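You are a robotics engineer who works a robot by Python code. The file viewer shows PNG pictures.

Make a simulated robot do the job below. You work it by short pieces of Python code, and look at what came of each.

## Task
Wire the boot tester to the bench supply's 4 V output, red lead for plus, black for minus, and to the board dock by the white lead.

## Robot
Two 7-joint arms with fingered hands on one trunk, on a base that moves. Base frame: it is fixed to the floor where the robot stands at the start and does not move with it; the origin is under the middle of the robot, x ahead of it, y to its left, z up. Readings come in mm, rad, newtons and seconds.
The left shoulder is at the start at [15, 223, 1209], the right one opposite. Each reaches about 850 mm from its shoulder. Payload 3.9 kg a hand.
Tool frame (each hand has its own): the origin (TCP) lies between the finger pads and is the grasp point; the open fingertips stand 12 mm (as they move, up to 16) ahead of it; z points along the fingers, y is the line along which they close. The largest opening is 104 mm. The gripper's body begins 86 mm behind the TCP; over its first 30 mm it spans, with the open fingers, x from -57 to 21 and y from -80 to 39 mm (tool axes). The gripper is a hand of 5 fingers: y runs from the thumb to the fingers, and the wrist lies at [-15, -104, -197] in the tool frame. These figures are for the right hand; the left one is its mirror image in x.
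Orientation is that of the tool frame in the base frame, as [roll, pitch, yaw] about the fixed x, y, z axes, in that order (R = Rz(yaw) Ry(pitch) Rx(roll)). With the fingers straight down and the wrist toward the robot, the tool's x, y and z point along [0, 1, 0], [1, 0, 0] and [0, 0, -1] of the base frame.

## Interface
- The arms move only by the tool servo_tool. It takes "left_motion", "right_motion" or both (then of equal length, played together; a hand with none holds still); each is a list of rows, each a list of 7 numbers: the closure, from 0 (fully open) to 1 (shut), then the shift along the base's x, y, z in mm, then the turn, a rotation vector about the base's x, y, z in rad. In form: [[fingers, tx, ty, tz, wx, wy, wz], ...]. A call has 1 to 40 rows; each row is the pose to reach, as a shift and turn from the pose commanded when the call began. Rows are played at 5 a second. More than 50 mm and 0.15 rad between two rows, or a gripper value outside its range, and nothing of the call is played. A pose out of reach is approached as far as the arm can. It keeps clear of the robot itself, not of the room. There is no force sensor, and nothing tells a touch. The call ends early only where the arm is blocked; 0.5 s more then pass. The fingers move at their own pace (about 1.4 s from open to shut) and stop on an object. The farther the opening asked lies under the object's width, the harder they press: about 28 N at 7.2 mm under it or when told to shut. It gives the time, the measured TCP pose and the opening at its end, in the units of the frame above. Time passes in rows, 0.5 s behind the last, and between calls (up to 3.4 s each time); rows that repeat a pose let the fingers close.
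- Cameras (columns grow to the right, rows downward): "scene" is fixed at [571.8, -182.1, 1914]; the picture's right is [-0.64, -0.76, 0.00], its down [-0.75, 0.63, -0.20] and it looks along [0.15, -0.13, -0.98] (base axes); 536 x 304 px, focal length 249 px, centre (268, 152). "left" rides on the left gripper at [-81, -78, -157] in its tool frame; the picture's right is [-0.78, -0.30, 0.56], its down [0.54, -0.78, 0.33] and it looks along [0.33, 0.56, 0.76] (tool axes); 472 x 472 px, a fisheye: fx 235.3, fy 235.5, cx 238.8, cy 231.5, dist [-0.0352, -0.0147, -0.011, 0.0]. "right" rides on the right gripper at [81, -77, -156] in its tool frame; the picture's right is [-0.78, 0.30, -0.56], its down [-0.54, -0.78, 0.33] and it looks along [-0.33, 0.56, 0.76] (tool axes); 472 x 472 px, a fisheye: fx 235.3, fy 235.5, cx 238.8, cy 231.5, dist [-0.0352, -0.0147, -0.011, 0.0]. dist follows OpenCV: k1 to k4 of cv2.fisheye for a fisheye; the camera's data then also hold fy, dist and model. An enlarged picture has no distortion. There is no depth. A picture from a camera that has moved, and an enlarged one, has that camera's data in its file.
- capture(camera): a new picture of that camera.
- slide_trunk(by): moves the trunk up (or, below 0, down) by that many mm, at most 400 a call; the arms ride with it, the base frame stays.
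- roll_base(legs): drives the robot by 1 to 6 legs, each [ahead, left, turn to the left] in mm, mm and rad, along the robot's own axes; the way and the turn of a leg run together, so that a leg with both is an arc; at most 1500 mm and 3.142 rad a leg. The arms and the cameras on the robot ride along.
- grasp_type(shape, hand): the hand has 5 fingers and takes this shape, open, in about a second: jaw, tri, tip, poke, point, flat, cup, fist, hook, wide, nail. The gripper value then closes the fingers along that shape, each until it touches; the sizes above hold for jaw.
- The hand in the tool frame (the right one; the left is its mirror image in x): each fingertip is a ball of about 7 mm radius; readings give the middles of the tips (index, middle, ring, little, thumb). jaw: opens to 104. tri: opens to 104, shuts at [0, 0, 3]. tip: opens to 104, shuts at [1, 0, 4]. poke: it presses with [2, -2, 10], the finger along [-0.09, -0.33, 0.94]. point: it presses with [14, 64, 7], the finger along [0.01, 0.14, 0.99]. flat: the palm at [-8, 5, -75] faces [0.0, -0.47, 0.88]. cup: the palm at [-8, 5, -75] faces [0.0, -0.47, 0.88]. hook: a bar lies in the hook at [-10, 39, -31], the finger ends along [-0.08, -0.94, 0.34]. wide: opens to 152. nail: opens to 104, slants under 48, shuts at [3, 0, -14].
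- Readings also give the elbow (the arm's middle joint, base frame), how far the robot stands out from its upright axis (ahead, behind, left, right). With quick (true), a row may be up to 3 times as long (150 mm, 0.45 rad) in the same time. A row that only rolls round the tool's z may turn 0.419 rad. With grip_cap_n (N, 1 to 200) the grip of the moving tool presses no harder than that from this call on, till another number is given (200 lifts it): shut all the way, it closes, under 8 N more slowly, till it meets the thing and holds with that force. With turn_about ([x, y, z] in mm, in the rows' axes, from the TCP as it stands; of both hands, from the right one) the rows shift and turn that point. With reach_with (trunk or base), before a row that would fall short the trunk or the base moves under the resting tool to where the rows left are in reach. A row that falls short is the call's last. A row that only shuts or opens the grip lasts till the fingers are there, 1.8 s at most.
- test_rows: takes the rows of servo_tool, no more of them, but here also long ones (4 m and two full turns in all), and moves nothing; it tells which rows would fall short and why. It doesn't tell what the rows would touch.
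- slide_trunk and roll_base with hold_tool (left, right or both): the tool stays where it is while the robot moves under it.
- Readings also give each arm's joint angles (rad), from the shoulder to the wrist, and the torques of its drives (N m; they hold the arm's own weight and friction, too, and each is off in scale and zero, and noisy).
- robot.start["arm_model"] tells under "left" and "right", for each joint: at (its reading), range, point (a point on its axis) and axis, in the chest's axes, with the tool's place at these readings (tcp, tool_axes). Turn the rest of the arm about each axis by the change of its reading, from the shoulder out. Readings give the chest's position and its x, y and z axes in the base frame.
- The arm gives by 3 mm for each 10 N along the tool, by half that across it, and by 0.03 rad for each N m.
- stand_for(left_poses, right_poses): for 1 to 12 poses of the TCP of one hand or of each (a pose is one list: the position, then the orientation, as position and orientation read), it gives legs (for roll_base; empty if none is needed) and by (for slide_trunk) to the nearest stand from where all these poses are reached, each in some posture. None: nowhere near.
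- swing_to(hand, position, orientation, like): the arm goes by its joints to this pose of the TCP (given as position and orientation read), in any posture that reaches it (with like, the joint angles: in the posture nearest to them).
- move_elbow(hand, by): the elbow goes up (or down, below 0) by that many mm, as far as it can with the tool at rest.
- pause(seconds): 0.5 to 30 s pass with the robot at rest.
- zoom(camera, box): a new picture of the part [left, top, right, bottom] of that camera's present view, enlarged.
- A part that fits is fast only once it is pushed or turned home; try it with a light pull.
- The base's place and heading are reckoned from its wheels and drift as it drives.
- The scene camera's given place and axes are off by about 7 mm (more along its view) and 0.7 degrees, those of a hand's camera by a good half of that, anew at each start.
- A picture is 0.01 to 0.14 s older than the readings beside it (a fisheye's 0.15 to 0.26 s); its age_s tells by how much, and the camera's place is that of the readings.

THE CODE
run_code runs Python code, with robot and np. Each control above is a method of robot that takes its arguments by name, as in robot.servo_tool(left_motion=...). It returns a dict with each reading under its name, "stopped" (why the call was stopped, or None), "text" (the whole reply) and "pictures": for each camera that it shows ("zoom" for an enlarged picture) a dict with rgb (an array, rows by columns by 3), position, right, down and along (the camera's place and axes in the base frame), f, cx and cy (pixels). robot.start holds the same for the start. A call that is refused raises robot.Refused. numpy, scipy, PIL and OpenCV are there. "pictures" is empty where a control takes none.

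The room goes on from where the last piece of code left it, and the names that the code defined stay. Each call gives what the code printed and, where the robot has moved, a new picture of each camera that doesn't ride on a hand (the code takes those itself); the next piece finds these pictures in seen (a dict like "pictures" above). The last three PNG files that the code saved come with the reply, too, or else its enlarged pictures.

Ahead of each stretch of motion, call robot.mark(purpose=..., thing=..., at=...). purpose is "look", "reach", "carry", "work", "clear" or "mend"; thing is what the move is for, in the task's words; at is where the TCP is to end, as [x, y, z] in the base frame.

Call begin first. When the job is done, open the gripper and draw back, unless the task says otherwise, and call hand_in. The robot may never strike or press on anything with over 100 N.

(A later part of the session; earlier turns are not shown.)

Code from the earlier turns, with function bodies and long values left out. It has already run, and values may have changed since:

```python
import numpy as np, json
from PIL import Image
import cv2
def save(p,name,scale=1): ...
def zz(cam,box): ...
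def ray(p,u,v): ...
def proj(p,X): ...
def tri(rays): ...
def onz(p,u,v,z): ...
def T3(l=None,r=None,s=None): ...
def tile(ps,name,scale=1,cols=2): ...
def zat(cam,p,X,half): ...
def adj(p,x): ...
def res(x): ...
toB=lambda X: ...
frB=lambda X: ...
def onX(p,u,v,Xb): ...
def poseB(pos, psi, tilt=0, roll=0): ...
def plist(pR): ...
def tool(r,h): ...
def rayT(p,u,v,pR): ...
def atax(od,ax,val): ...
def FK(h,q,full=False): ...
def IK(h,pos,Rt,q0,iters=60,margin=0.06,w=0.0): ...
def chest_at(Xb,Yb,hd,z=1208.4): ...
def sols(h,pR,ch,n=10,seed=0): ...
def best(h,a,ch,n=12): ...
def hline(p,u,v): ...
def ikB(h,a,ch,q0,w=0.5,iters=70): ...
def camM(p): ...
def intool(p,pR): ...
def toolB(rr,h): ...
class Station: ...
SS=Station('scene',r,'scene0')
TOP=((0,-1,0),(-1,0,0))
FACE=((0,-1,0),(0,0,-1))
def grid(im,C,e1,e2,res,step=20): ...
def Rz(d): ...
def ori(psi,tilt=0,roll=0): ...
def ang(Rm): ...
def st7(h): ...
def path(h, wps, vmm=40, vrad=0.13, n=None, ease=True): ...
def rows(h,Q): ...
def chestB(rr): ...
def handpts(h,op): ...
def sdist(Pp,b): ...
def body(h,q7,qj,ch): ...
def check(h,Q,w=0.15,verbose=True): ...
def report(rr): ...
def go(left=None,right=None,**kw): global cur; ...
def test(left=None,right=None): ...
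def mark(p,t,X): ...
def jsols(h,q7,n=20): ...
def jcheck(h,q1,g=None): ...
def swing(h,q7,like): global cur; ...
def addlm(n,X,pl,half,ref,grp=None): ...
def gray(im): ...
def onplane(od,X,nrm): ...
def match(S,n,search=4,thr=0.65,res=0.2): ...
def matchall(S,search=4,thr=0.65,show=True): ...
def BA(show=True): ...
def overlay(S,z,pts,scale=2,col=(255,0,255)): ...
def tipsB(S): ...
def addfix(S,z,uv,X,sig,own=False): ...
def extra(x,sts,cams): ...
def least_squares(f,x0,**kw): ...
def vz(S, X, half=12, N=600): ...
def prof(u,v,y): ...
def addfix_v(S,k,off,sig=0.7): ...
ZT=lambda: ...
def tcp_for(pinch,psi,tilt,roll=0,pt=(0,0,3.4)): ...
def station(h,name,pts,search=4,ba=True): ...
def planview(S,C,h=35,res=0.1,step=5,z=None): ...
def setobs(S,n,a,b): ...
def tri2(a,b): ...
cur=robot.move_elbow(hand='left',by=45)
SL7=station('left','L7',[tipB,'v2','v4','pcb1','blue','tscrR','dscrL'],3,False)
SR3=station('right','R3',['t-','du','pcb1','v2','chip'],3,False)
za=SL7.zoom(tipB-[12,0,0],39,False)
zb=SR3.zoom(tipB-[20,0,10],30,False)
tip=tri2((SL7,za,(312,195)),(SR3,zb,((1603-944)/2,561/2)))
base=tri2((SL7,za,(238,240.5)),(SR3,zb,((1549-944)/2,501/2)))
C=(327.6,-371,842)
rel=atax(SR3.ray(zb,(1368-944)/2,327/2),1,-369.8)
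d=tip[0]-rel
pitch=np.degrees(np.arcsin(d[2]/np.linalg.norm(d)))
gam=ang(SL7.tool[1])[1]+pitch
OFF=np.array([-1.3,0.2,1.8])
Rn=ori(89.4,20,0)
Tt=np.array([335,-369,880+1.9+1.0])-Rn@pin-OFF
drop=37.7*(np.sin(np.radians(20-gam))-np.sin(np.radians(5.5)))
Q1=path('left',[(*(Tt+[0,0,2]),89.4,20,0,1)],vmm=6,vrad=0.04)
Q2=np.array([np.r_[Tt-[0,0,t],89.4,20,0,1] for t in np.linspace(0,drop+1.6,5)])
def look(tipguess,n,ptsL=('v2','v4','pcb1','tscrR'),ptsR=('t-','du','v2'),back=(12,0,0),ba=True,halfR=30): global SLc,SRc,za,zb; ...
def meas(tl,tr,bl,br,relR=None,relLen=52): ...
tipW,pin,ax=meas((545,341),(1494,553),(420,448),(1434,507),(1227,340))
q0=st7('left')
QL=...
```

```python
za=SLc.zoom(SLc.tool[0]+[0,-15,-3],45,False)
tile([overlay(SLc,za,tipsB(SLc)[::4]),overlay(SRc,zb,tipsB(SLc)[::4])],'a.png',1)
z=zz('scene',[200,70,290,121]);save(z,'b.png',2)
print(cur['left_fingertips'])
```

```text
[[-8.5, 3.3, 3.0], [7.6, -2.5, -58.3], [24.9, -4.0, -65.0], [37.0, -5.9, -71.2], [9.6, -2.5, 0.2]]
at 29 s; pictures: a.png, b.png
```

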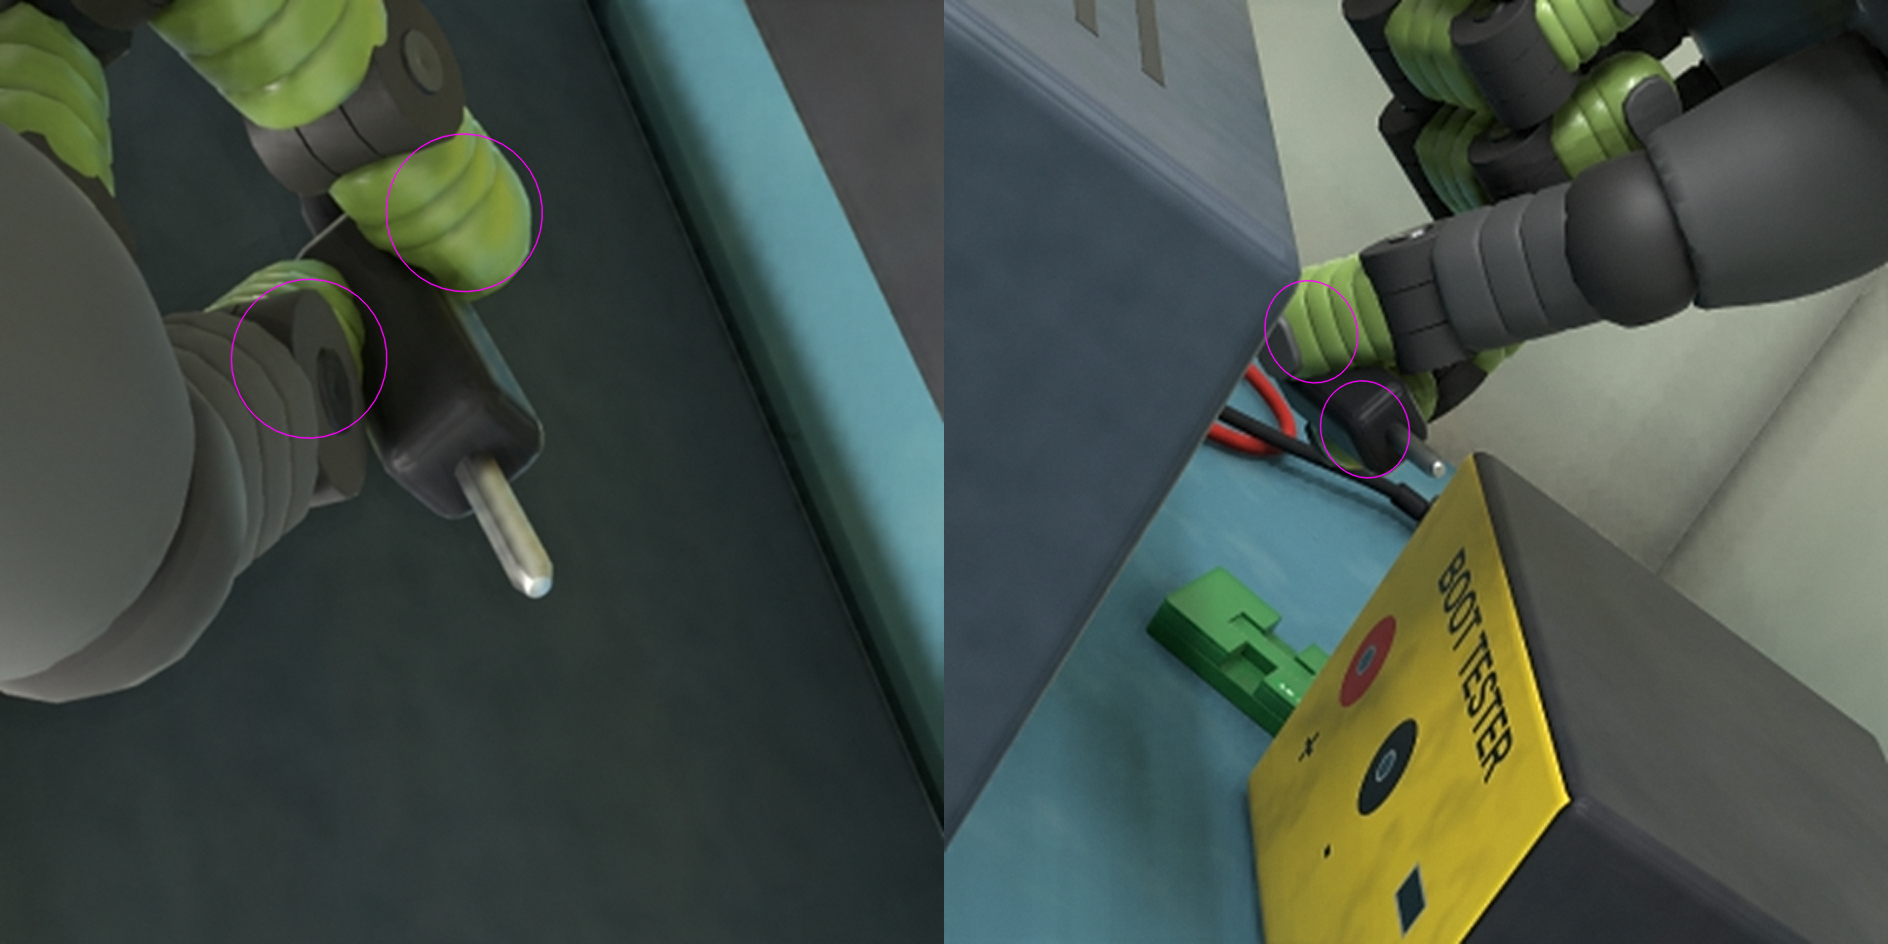

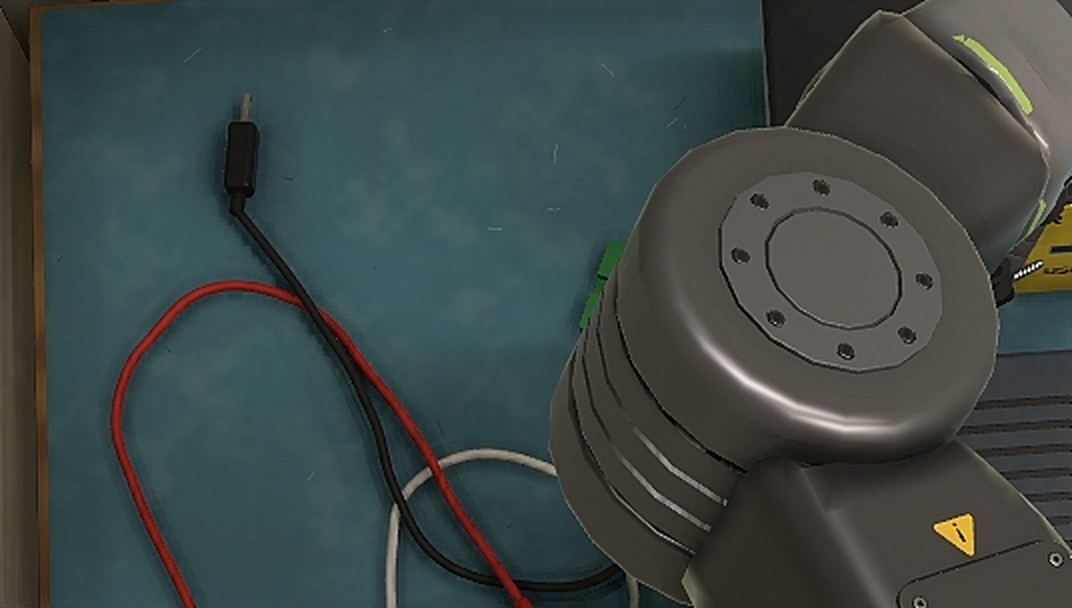

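```python
tipW,pin,ax=meas((539,586),(1439,468),(478,466),(1396,432))
Rn=ori(88,14,0)
lowest=min((Rn@pin)[2]-2,(Rn@(pin-14*ax))[2]-7,(Rn@(pin-44*ax))[2]-7,(Rn@np.array([-8.5,3,13]))[2]);print('lowest',lowest)
zt=798.5-lowest+2.0-1.6
QL=path('left',[(297,-330,896,89,17,0,1),(312,-235,885,88,14,0,1),(318,-165,840,88,14,0,1),(318,-160,zt,88,14,0,1)],vmm=20,vrad=0.07)
QL=np.vstack([QL,QL[-1]])
check('left',QL);test(QL)
mark('mend','black lead',QL[-1])
go(left=QL,grip_cap_n=8)
SL10=Station('left',cur,'L10');C=(325,-170,804)
Image.fromarray(planview(SL10,C,40,0.1,5,SL10.zoom(C,45))).save('a.png')
z=zz('scene',[200,70,290,121]);save(z,'b.png',2)
```

```text
tip (array([ 298.33, -397.31,  894.67]), [0.7, 0.7]) len 13.4 yaw -69.8 pitch 10.6
  in tool [ -7.66 -32.56  -7.79] [-0.26 -0.92 -0.3 ] gamma 30.6
lowest -14.67018055418513
left 16 rows ikerr 0.0 q [ 1.27  0.64 -1.65  0.99  0.92 -1.59  1.82] elbow [  70. -213. 1119.] {'table': (6, 'itip', 15), 'supply': (19, 'rPIP', 0), 'tester': (21, 'ttip', 4), 'back': (25, 'cam', 11), 'green': (40, 'tIP', 15)}
every row is in reach
left fingertips at the last pose, as now bent (base frame): [[1042.0, -379.0, 811.0], [1040.0, -382.0, 874.0], [1027.0, -374.0, 884.0], [1018.0, -370.0, 892.0], [1028.0, -372.0, 818.0]]
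left at [ 317.08 -159.15  814.1 ] ang [87.91 13.92  0.09] err [-0.92  0.85  0.53] open 2.2 q [ 1.44  0.59 -2.07  0.98  1.22 -1.43  1.89] elb [  88. -221. 1164.]
right at [ 289.5  -722.77  893.7 ] ang [ 72.16  -0.06 -24.79] err [ 1.5  -0.77 -1.3 ] open 103.9 q [ 0.85  1.04 -1.23  1.87 -1.25  0.43  2.27] elb [   55. -1122.  1094.]
t 33.1 stopped None chest [-181.61 -649.3  1212.6 ] tipsL [[-0.5, 6.5, 4.7], [4.4, -10.4, 2.5]]
at 33 s; pictures: scene, a.png, b.png
```

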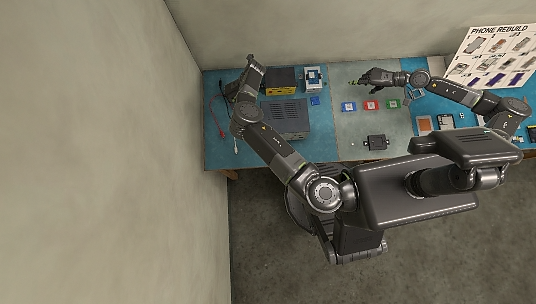

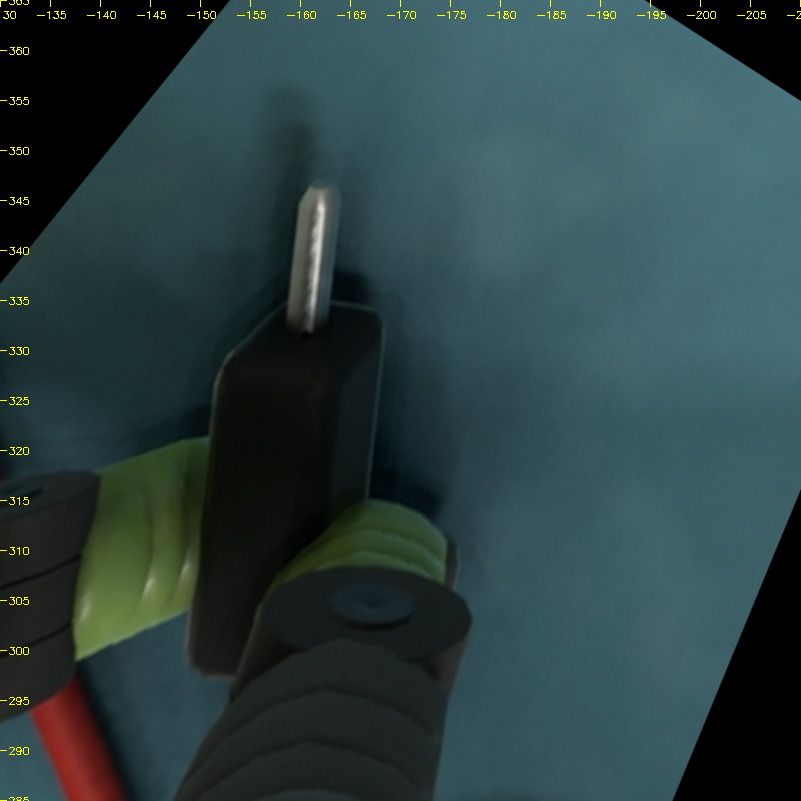

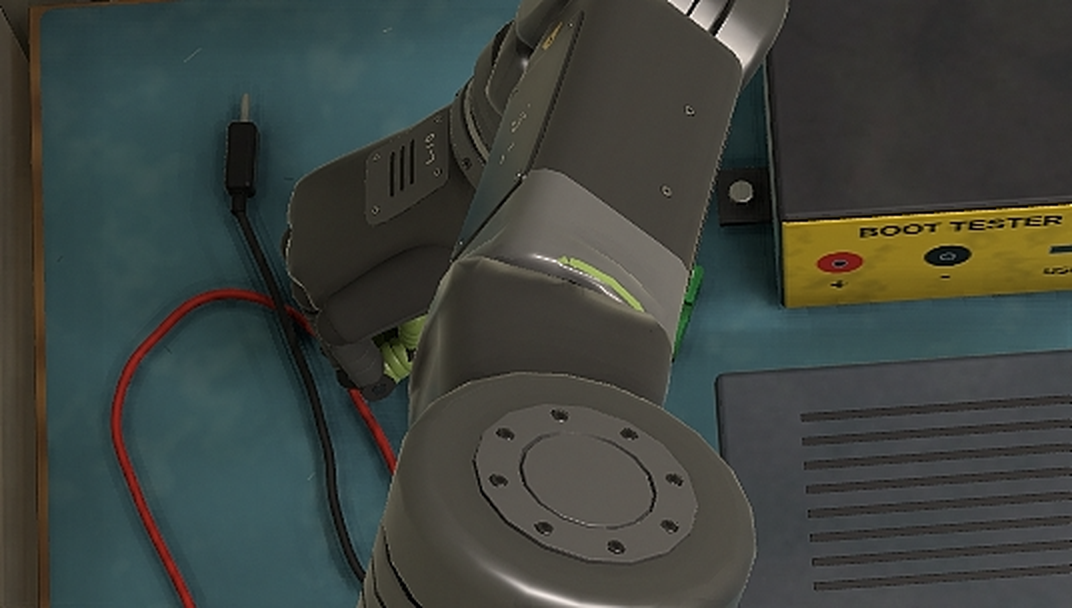

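```python
q0=st7('left');q1=q0.copy();q1[6]=0.8
go(left=np.array([q1,q1,q1]))
SL10=Station('left',cur,'L10');C=(325,-160,804)
Image.fromarray(planview(SL10,C,40,0.1,5,SL10.zoom(C,45))).save('a.png')
```

```text
left at [ 316.92 -159.27  814.  ] ang [87.91 13.92  0.09] err [-1.08  0.73  0.43] open 20.4 q [ 1.44  0.59 -2.07  0.98  1.22 -1.43  1.89] elb [  88. -221. 1164.]
right at [ 289.5  -722.77  893.7 ] ang [ 72.16  -0.06 -24.79] err [ 1.5  -0.77 -1.3 ] open 103.9 q [ 0.85  1.04 -1.23  1.87 -1.25  0.43  2.27] elb [   55. -1122.  1094.]
t 35.0 stopped None chest [-181.69 -649.36 1212.6 ] tipsL [[-0.5, 18.1, 4.0], [0.6, -18.9, 3.9]]
at 35 s; pictures: scene, a.png
```

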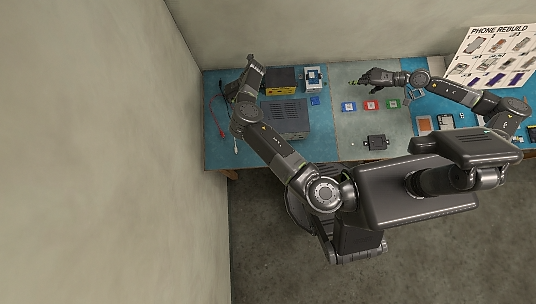

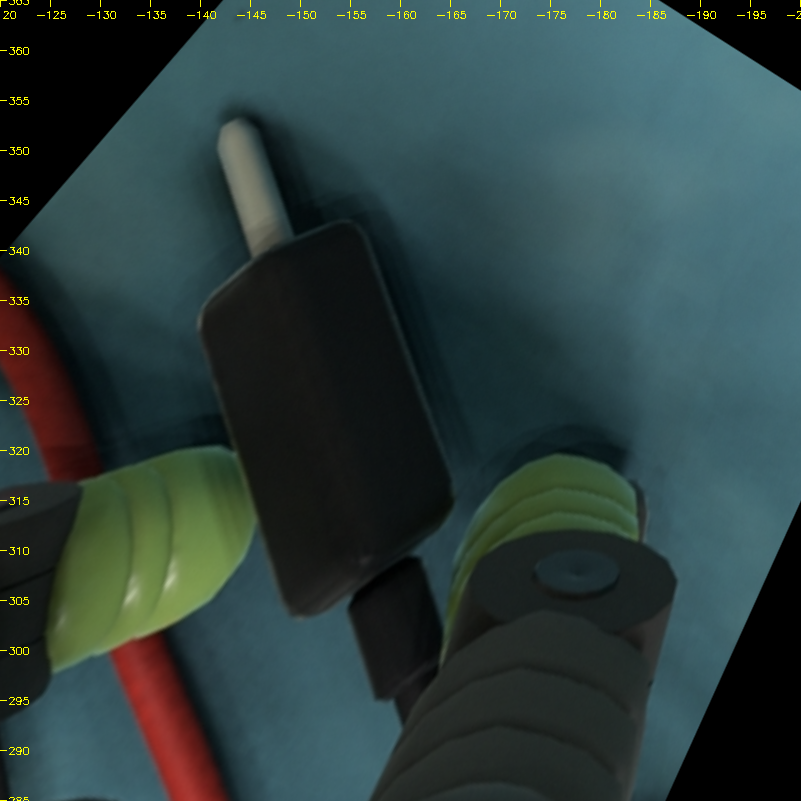

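```python
OFF=np.array([-1.1,0.7,0.6])
T=tcp_for((319.6,-153.0,809.0),101,13.5,0,(0,0,4))-OFF
q0=st7('left')
QL=np.array([np.r_[(q0[:3]+T)/2+[0,0,1],94.5,13.7,0,0.8],np.r_[T,101,13.5,0,0.8],np.r_[T,101,13.5,0,0.8],np.r_[T,101,13.5,0,1],np.r_[T+[0,0,0.5],101,13.5,0,1],np.r_[T+[0,0,1],101,13.5,0,1]])
check('left',QL)
go(left=QL,grip_cap_n=8)
SL10=Station('left',cur,'L10');C=(325,-152,804)
Image.fromarray(planview(SL10,C,40,0.1,5,SL10.zoom(C,45))).save('a.png')
```

```text
left 6 rows ikerr 0.0 q [ 1.26  0.52 -1.64  0.72  1.   -1.62  1.87] elbow [  89. -245. 1117.] {'table': (4, 'itip', 1), 'back': (6, 'cam', 5), 'green': (36, 'tIP', 0)}
left at [ 320.53 -151.02  813.7 ] ang [100.96  13.41   0.03] err [-1.08  2.5   0.41] open 0.2 q [ 1.43  0.51 -2.07  0.77  1.35 -1.5   1.94] elb [  98. -243. 1152.]
right at [ 289.5  -722.77  893.7 ] ang [ 72.16  -0.06 -24.79] err [ 1.5  -0.77 -1.3 ] open 103.9 q [ 0.86  1.05 -1.23  1.88 -1.26  0.44  2.29] elb [   56. -1124.  1092.]
t 37.8 stopped None chest [-180.18 -648.37 1208.1 ] tipsL [[-3.8, 1.0, 3.5], [2.2, -8.0, 3.1]]
at 38 s; pictures: scene, a.png
```

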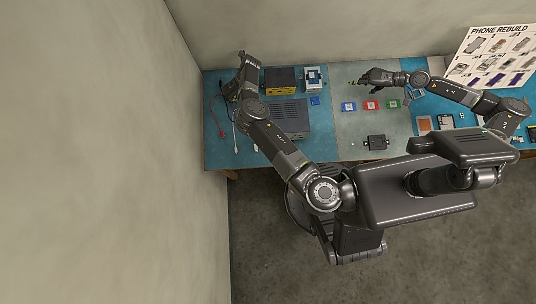

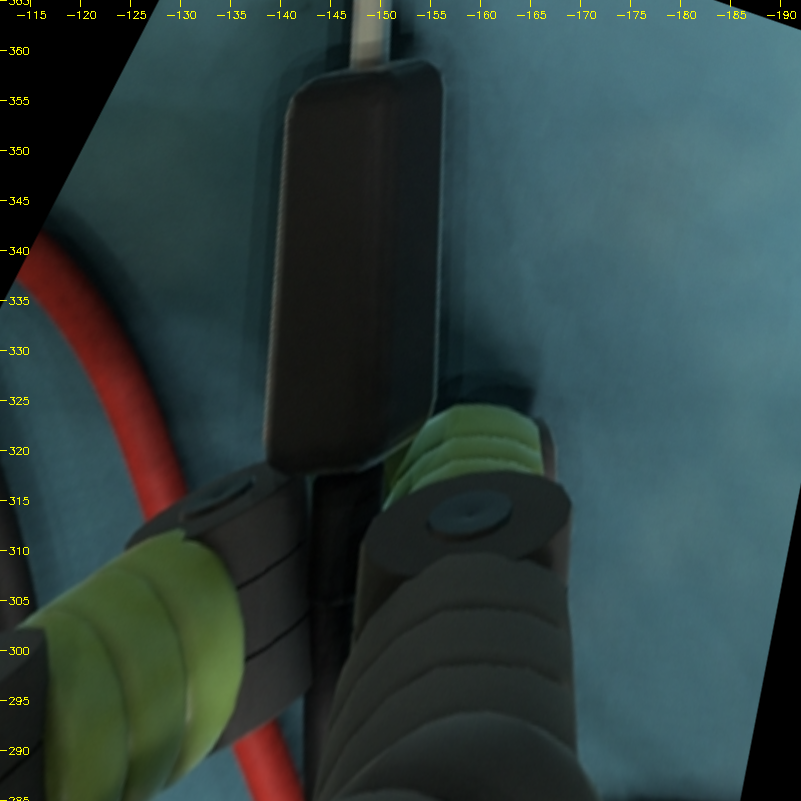

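```python
q0=st7('left');q1=q0.copy();q1[6]=0.74
q2=q1+[2,1,1,-6,0,0,0];q3=q1+[4,2,2,-12,0,0,0]
QL=np.array([q1,q2,q3,q3]);check('left',QL)
go(left=QL)
SL10=Station('left',cur,'L10');C=(340,-150,804)
Image.fromarray(planview(SL10,C,40,0.1,5,SL10.zoom(C,45))).save('a.png');save(SL10.base,'b.png',1.6)
```

```text
left 4 rows ikerr 0.0 q [ 1.31  0.61 -1.73  0.91  0.99 -1.55  1.81] elbow [  78. -219. 1126.] {'table': (5, 'itip', 0), 'back': (6, 'cam', 0), 'green': (38, 'tIP', 0)}
left at [ 324.48 -149.97  816.7 ] ang [88.87 13.58  0.03] err [-1.13  1.55  1.41] open 25.5 q [ 1.46  0.57 -2.09  0.93  1.25 -1.42  1.87] elb [  87. -226. 1161.]
right at [ 288.22 -722.72  894.  ] ang [ 72.16  -0.06 -24.79] err [ 0.22 -0.72 -1.  ] open 103.9 q [ 0.86  1.05 -1.23  1.88 -1.26  0.44  2.29] elb [   56. -1124.  1092.]
t 39.8 stopped None chest [-180.44 -648.19 1208.1 ] tipsL [[-0.3, 20.3, 3.3], [-0.7, -22.2, 2.5]]
at 40 s; pictures: scene, a.png, b.png
```

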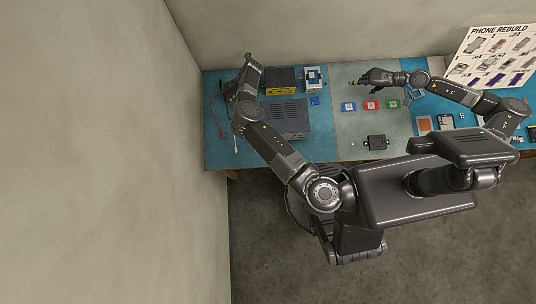

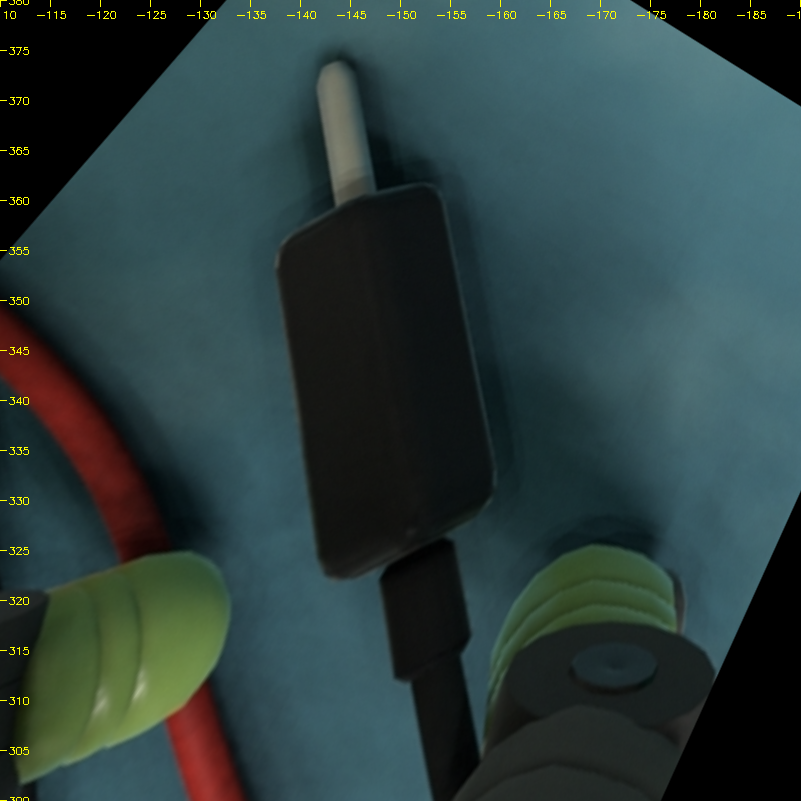

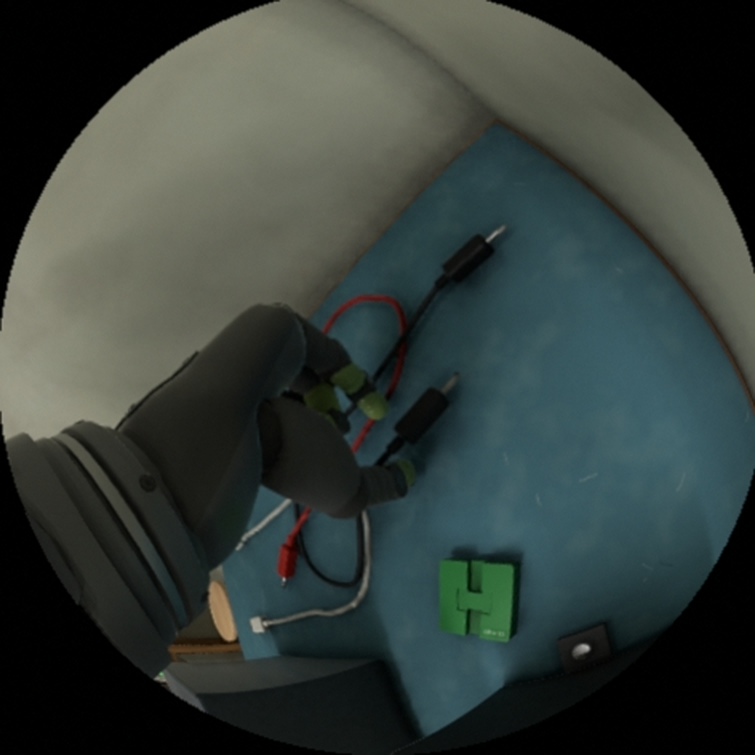

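```python
OFF=np.array([-1.1,1.3,1.0])
T=tcp_for((341.2,-147.8,809.0),92.5,10,0,(0,0,4))-OFF
q0=st7('left')
QL=np.array([np.r_[(q0[:3]+T)/2+[0,0,2],90.5,11.5,0,0.74],np.r_[T+[0,0,1],92.5,10,0,0.76],np.r_[T,92.5,10,0,0.76],np.r_[T,92.5,10,0,1],np.r_[T+[0,0,0.5],92.5,10,0,1],np.r_[T+[0,0,1],92.5,10,0,1]])
check('left',QL)
go(left=QL,grip_cap_n=7)
SL10=Station('left',cur,'L10');C=(345,-148,804)
Image.fromarray(planview(SL10,C,40,0.1,5,SL10.zoom(C,45))).save('a.png')
```

```text
left 6 rows ikerr 0.0 q [ 1.26  0.56 -1.61  0.81  0.91 -1.54  1.82] elbow [  83. -232. 1114.] {'table': (4, 'itip', 3), 'back': (4, 'cam', 5), 'green': (40, 'tIP', 2)}
left at [ 342.68 -148.37  812.5 ] ang [92.31  9.74  0.09] err [-0.32  0.7  -0.44] open 0.1 q [ 1.44  0.54 -2.06  0.83  1.26 -1.39  1.9 ] elb [  99. -239. 1151.]
right at [ 288.36 -722.74  893.9 ] ang [ 72.16  -0.06 -24.79] err [ 0.36 -0.74 -1.1 ] open 103.9 q [ 0.86  1.05 -1.23  1.88 -1.26  0.44  2.29] elb [   56. -1124.  1092.]
t 42.5 stopped None chest [-180.18 -648.37 1208.1 ] tipsL [[-2.7, 3.7, 4.3], [1.3, -6.0, 3.0]]
at 42 s; pictures: scene, a.png
```

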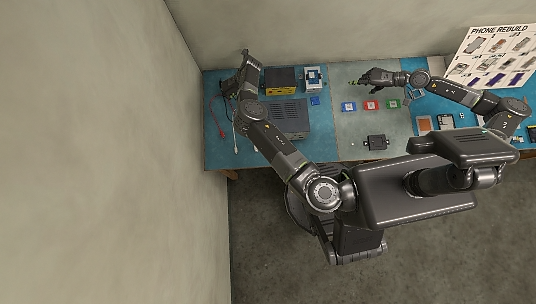

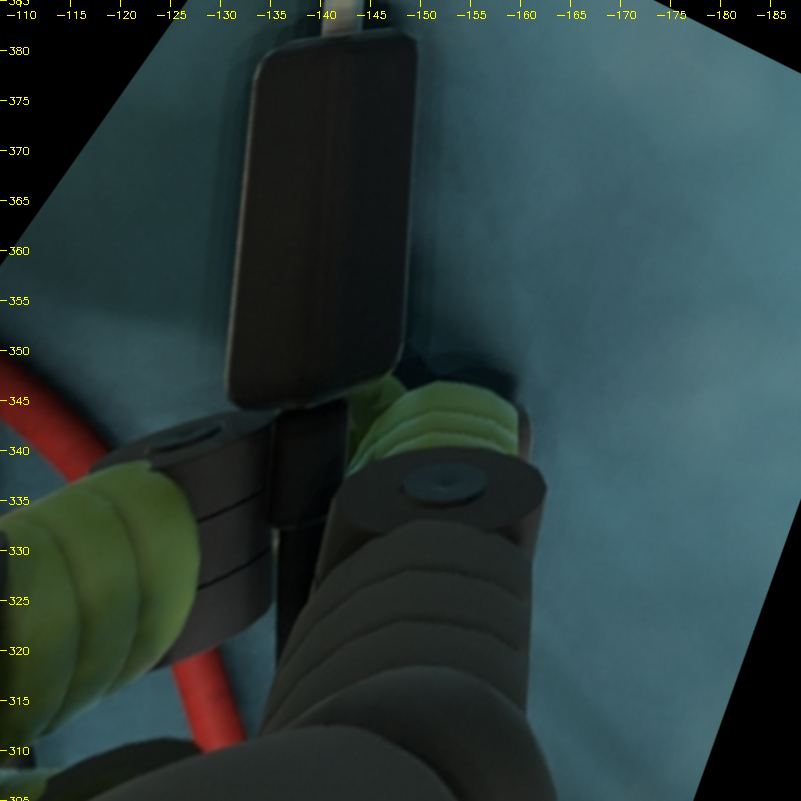

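```python
SRc=Station('right',cur,'Rx');zb=SRc.zoom((335,-148,815),22,False);save(zb,'a.png',2)
save(SL10.base,'b.png',2)
z=zz('scene',[200,70,290,121]);save(z,'c.png',2)
```

```text
at 42 s; pictures: a.png, b.png, c.png
```

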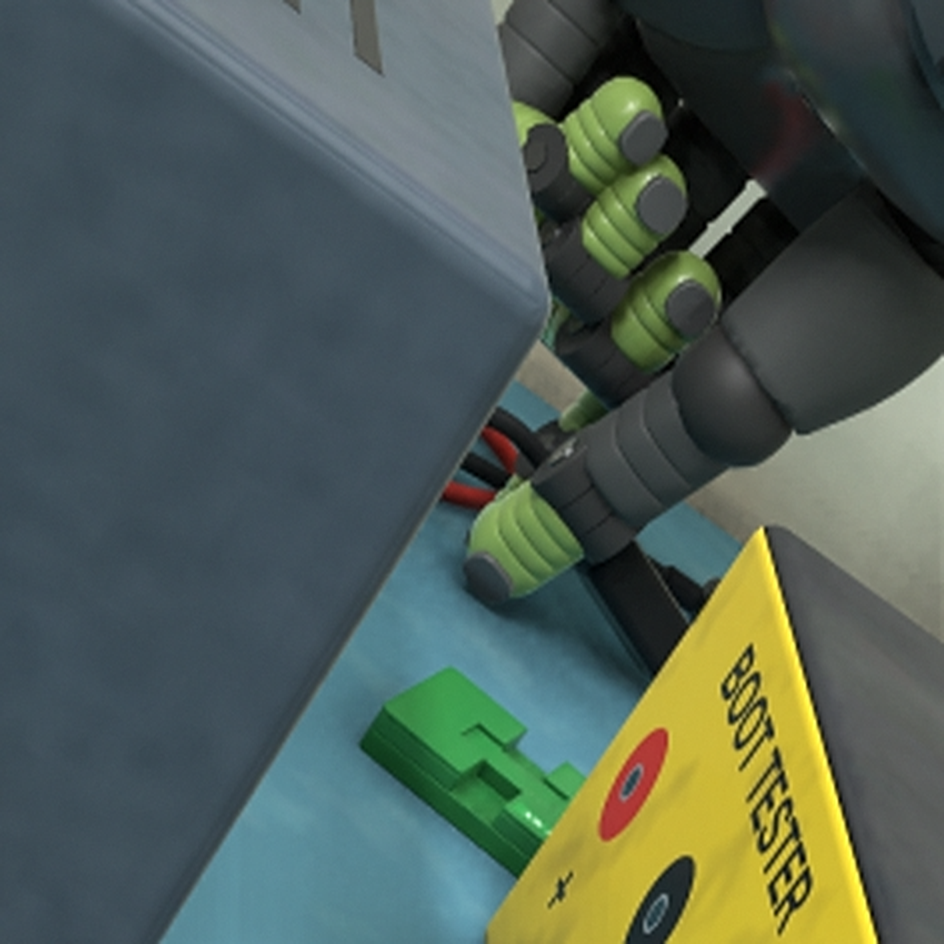

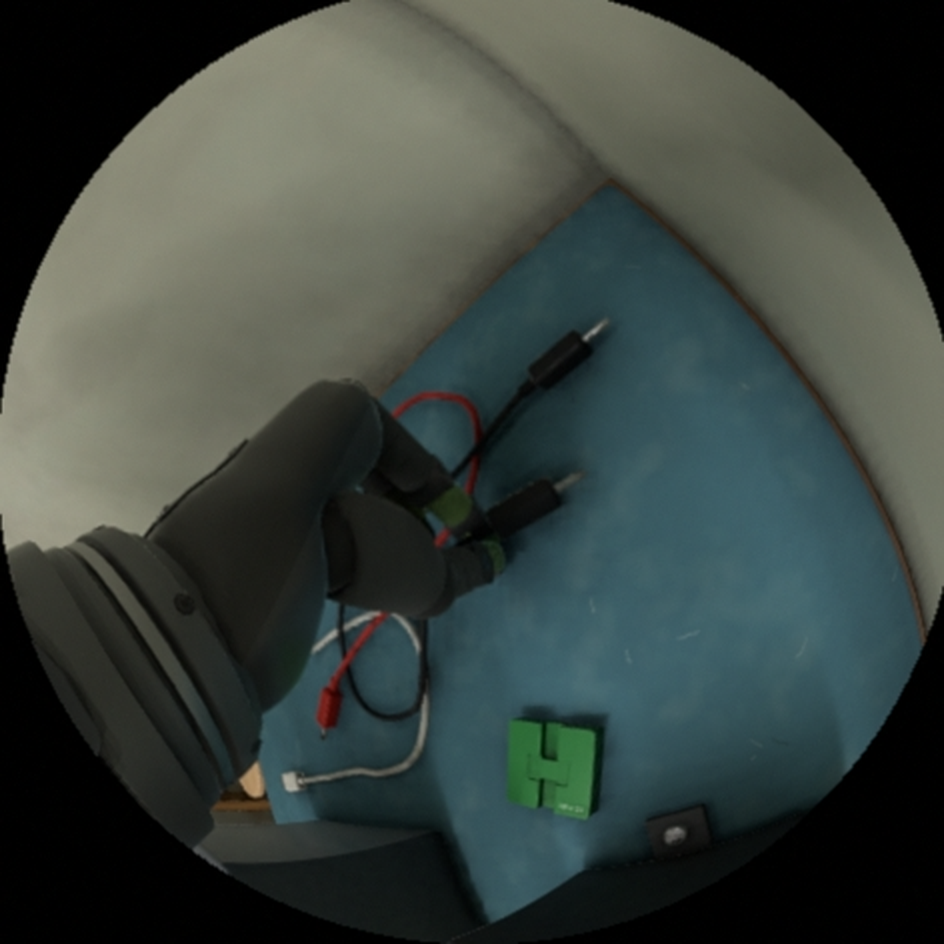

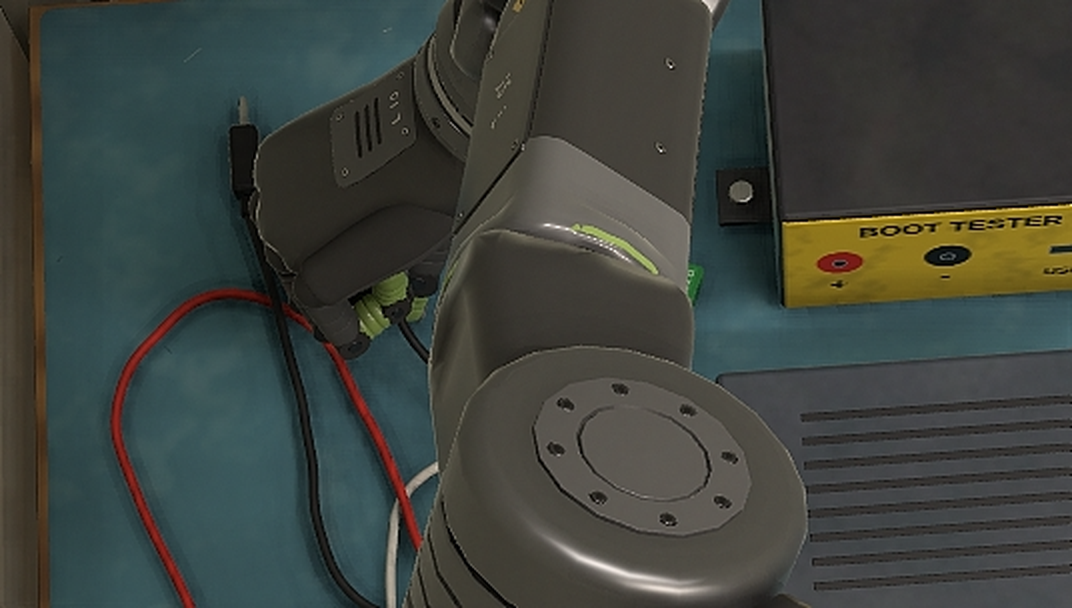

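```python
q0=st7('left');q1=q0.copy();q1[6]=0.72
T=tcp_for((364,-141.5,819),88,0,0,(0,0,4))-OFF
QL=np.array([q1,np.r_[q0[:3]*0.7+T*0.3+[0,0,2],91,6.5,0,0.72],np.r_[q0[:3]*0.25+T*0.75+[0,0,1],89,2,0,0.72],np.r_[T,88,0,0,0.72],np.r_[T,88,0,0,0.72]]);check('left',QL)
go(left=QL)
SL10=Station('left',cur,'L10');C=(370,-142,812)
za=SL10.zoom(C,45);SRc=Station('right',cur,'Rx');zb=SRc.zoom((350,-145,820),22,False)
tile([overlay(SL10,za,[]),overlay(SRc,zb,[])],'a.png',1)
```

```text
left 5 rows ikerr 0.0 q [ 1.26  0.66 -1.59  0.98  0.83 -1.41  1.91] elbow [  63. -206. 1119.] {'table': (5, 'itip', 0), 'back': (4, 'cam', 0), 'green': (39, 'tIP', 0)}
left at [ 362.88 -141.07  822.4 ] ang [88.12 -0.17  0.09] err [-2.22  1.73  0.4 ] open 27.0 q [ 1.48  0.63 -2.09  0.99  1.16 -1.24  2.03] elb [  78. -213. 1172.]
right at [ 288.3  -722.66  893.9 ] ang [ 72.16  -0.06 -24.79] err [ 0.3  -0.66 -1.1 ] open 103.9 q [ 0.86  1.05 -1.23  1.88 -1.26  0.44  2.29] elb [   56. -1124.  1092.]
t 44.8 stopped None chest [-180.37 -649.63 1208.9 ] tipsL [[-0.9, 21.0, 4.1], [0.1, -22.8, 3.2]]
at 45 s; pictures: scene, a.png
```

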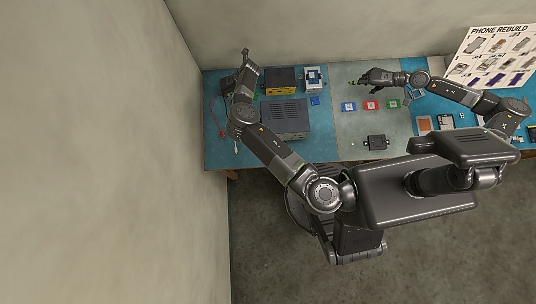

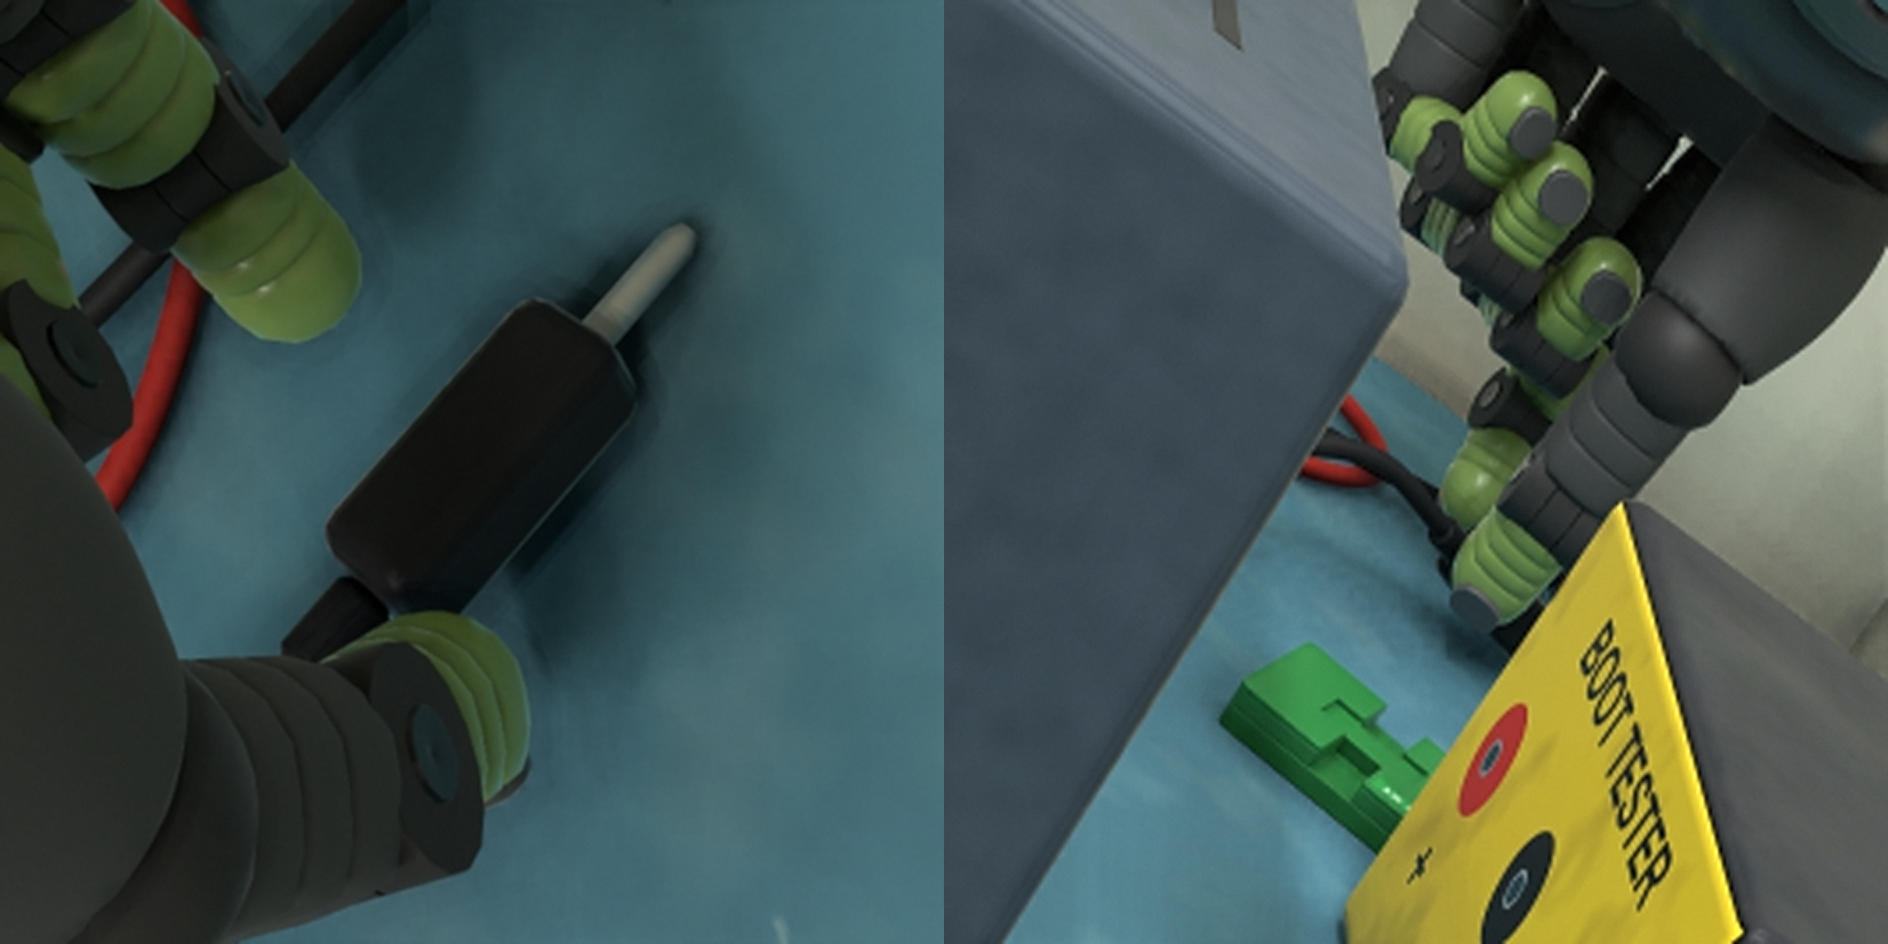

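```python
def wire(S,z,im,tipP,axv,roll=0,dims=(14,30,11,11,8),scale=2,col=(0,255,255),pinwh=None):
    axv=np.array(axv)/np.linalg.norm(axv);l=np.cross([0,0,1],axv);l/=np.linalg.norm(l);u=np.cross(axv,l)
    c,s2=np.cos(np.radians(roll)),np.sin(np.radians(roll));l,u=c*l+s2*u,-s2*l+c*u
    pl,bl,w,h,rl=dims;segs=[(tipP,tipP-axv*(pl+bl+rl))]
    def box(a0,a1,w,h):
        cs=[(1,1),(1,-1),(-1,-1),(-1,1)];o=[]
        for k in range(4):
            p=lambda a,k:tipP-axv*a+l*w/2*cs[k%4][0]+u*h/2*cs[k%4][1]
            o+=[(p(a0,k),p(a1,k)),(p(a0,k),p(a0,k+1)),(p(a1,k),p(a1,k+1))]
        return o
    segs+=box(pl,pl+bl,w,h)
    if pinwh:segs+=box(0,pl,*pinwh)
    for a,b in segs:
        uv=S.px(z,np.array([a,b]))*scale-0.5;cv2.line(im,tuple((uv[0]*16).astype(int).tolist()),tuple((uv[1]*16).astype(int).tolist()),col,1,cv2.LINE_AA,4)
    return im
tp_=atax(SL10.ray(za,690/2,230/2),2,ZT()+1.6)
re=tri2((SL10,za,(297/2,660/2)),(SRc,zb,((1440-944)/2,525/2)));print(tp_,re,np.linalg.norm(tp_-re[0]))
o,d=SL10.ray(za,297/2,660/2);b=(o-tp_)@d;t=-b-np.sqrt(max(b*b-((o-tp_)@(o-tp_)-52.5**2),0));re2=o+d*t;print(re2,b*b-((o-tp_)@(o-tp_)-52.5**2))
axv=(tp_-re[0])/np.linalg.norm(tp_-re[0]);print('yaw',np.degrees(np.arctan2(axv[1],axv[0])),'pitch',np.degrees(np.arcsin(axv[2])),'pinch',tp_-axv*33,'balls',[t[:3] for t in tipsB(SL10)[::4]])
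tile([wire(SL10,za,overlay(SL10,za,[]),tp_,axv),wire(SRc,zb,overlay(SRc,zb,tipsB(SL10)[::4]),tp_,axv)],'a.png',1)
```

```text
[ 394.31 -130.54  800.08] (array([ 350.44, -153.73,  818.93]), [0.9, 0.9]) 53.08404286628695
[ 350.97 -153.95  818.23] 13.235962417762494
yaw 27.864078674217783 pitch -20.802899316828842 pinch [ 367.04 -144.96  811.8 ] balls [array([ 364.48, -120.12,  818.27]), array([ 362.04, -163.86,  819.24])]
at 45 s; pictures: a.png
```

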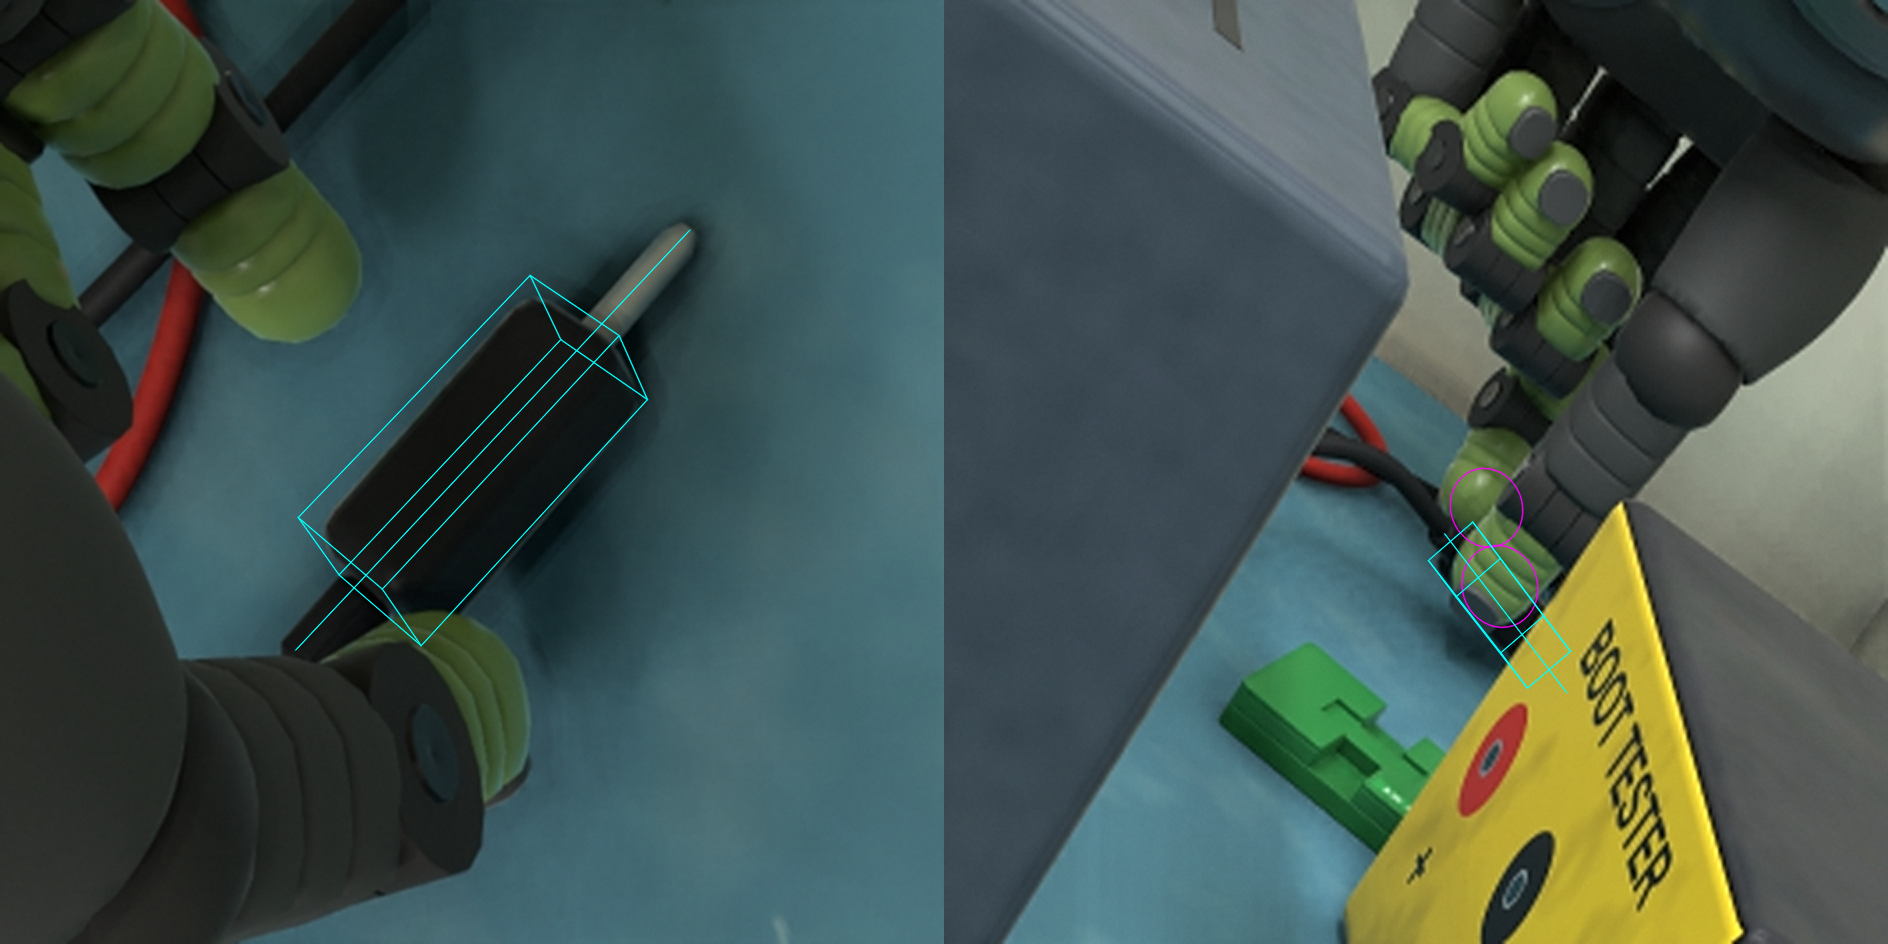

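```python
OFF=np.array([-1.6,1.3,0.5])
T=tcp_for((367.3,-144.6,813.2),111,-8.5,0,(0,-1,4))-OFF
q0=st7('left')
QL=np.array([np.r_[q0[:3]*0.7+T*0.3,95,-3,0,0.72],np.r_[q0[:3]*0.35+T*0.65,102.5,-6,0,0.72],np.r_[T,109,-8.2,0,0.72],np.r_[T,111,-8.5,0,0.74],np.r_[T,111,-8.5,0,1],np.r_[T,111,-8.5,0,1]]);check('left',QL)
go(left=QL,grip_cap_n=7)
SL10=Station('left',cur,'L10');C=(372,-142,810)
za=SL10.zoom(C,45);SRc=Station('right',cur,'Rx');zb=SRc.zoom((350,-145,820),22,False)
tile([overlay(SL10,za,[]),overlay(SRc,zb,[])],'a.png',1)
```

```text
left 6 rows ikerr 0.0 q [ 1.21  0.57 -1.49  0.84  0.8  -1.52  2.26] elbow [  78. -232. 1104.] {'table': (9, 'itip', 5), 'back': (9, 'cam', 3), 'green': (47, 'tIP', 2)}
left at [ 366.03 -144.34  818.6 ] ang [110.98  -8.48  -0.03] err [-1.96  0.84  1.94] open 6.5 q [ 1.42  0.55 -2.02  0.86  1.19 -1.37  2.37] elb [  92. -235. 1154.]
right at [ 288.36 -722.74  893.9 ] ang [ 72.16  -0.06 -24.79] err [ 0.36 -0.74 -1.1 ] open 103.9 q [ 0.86  1.05 -1.23  1.88 -1.26  0.44  2.29] elb [   56. -1124.  1092.]
t 47.7 stopped None chest [-180.18 -649.73 1208.9 ] tipsL [[-1.4, 9.7, 4.6], [0.1, -12.9, 3.3]]
at 48 s; pictures: scene, a.png
```

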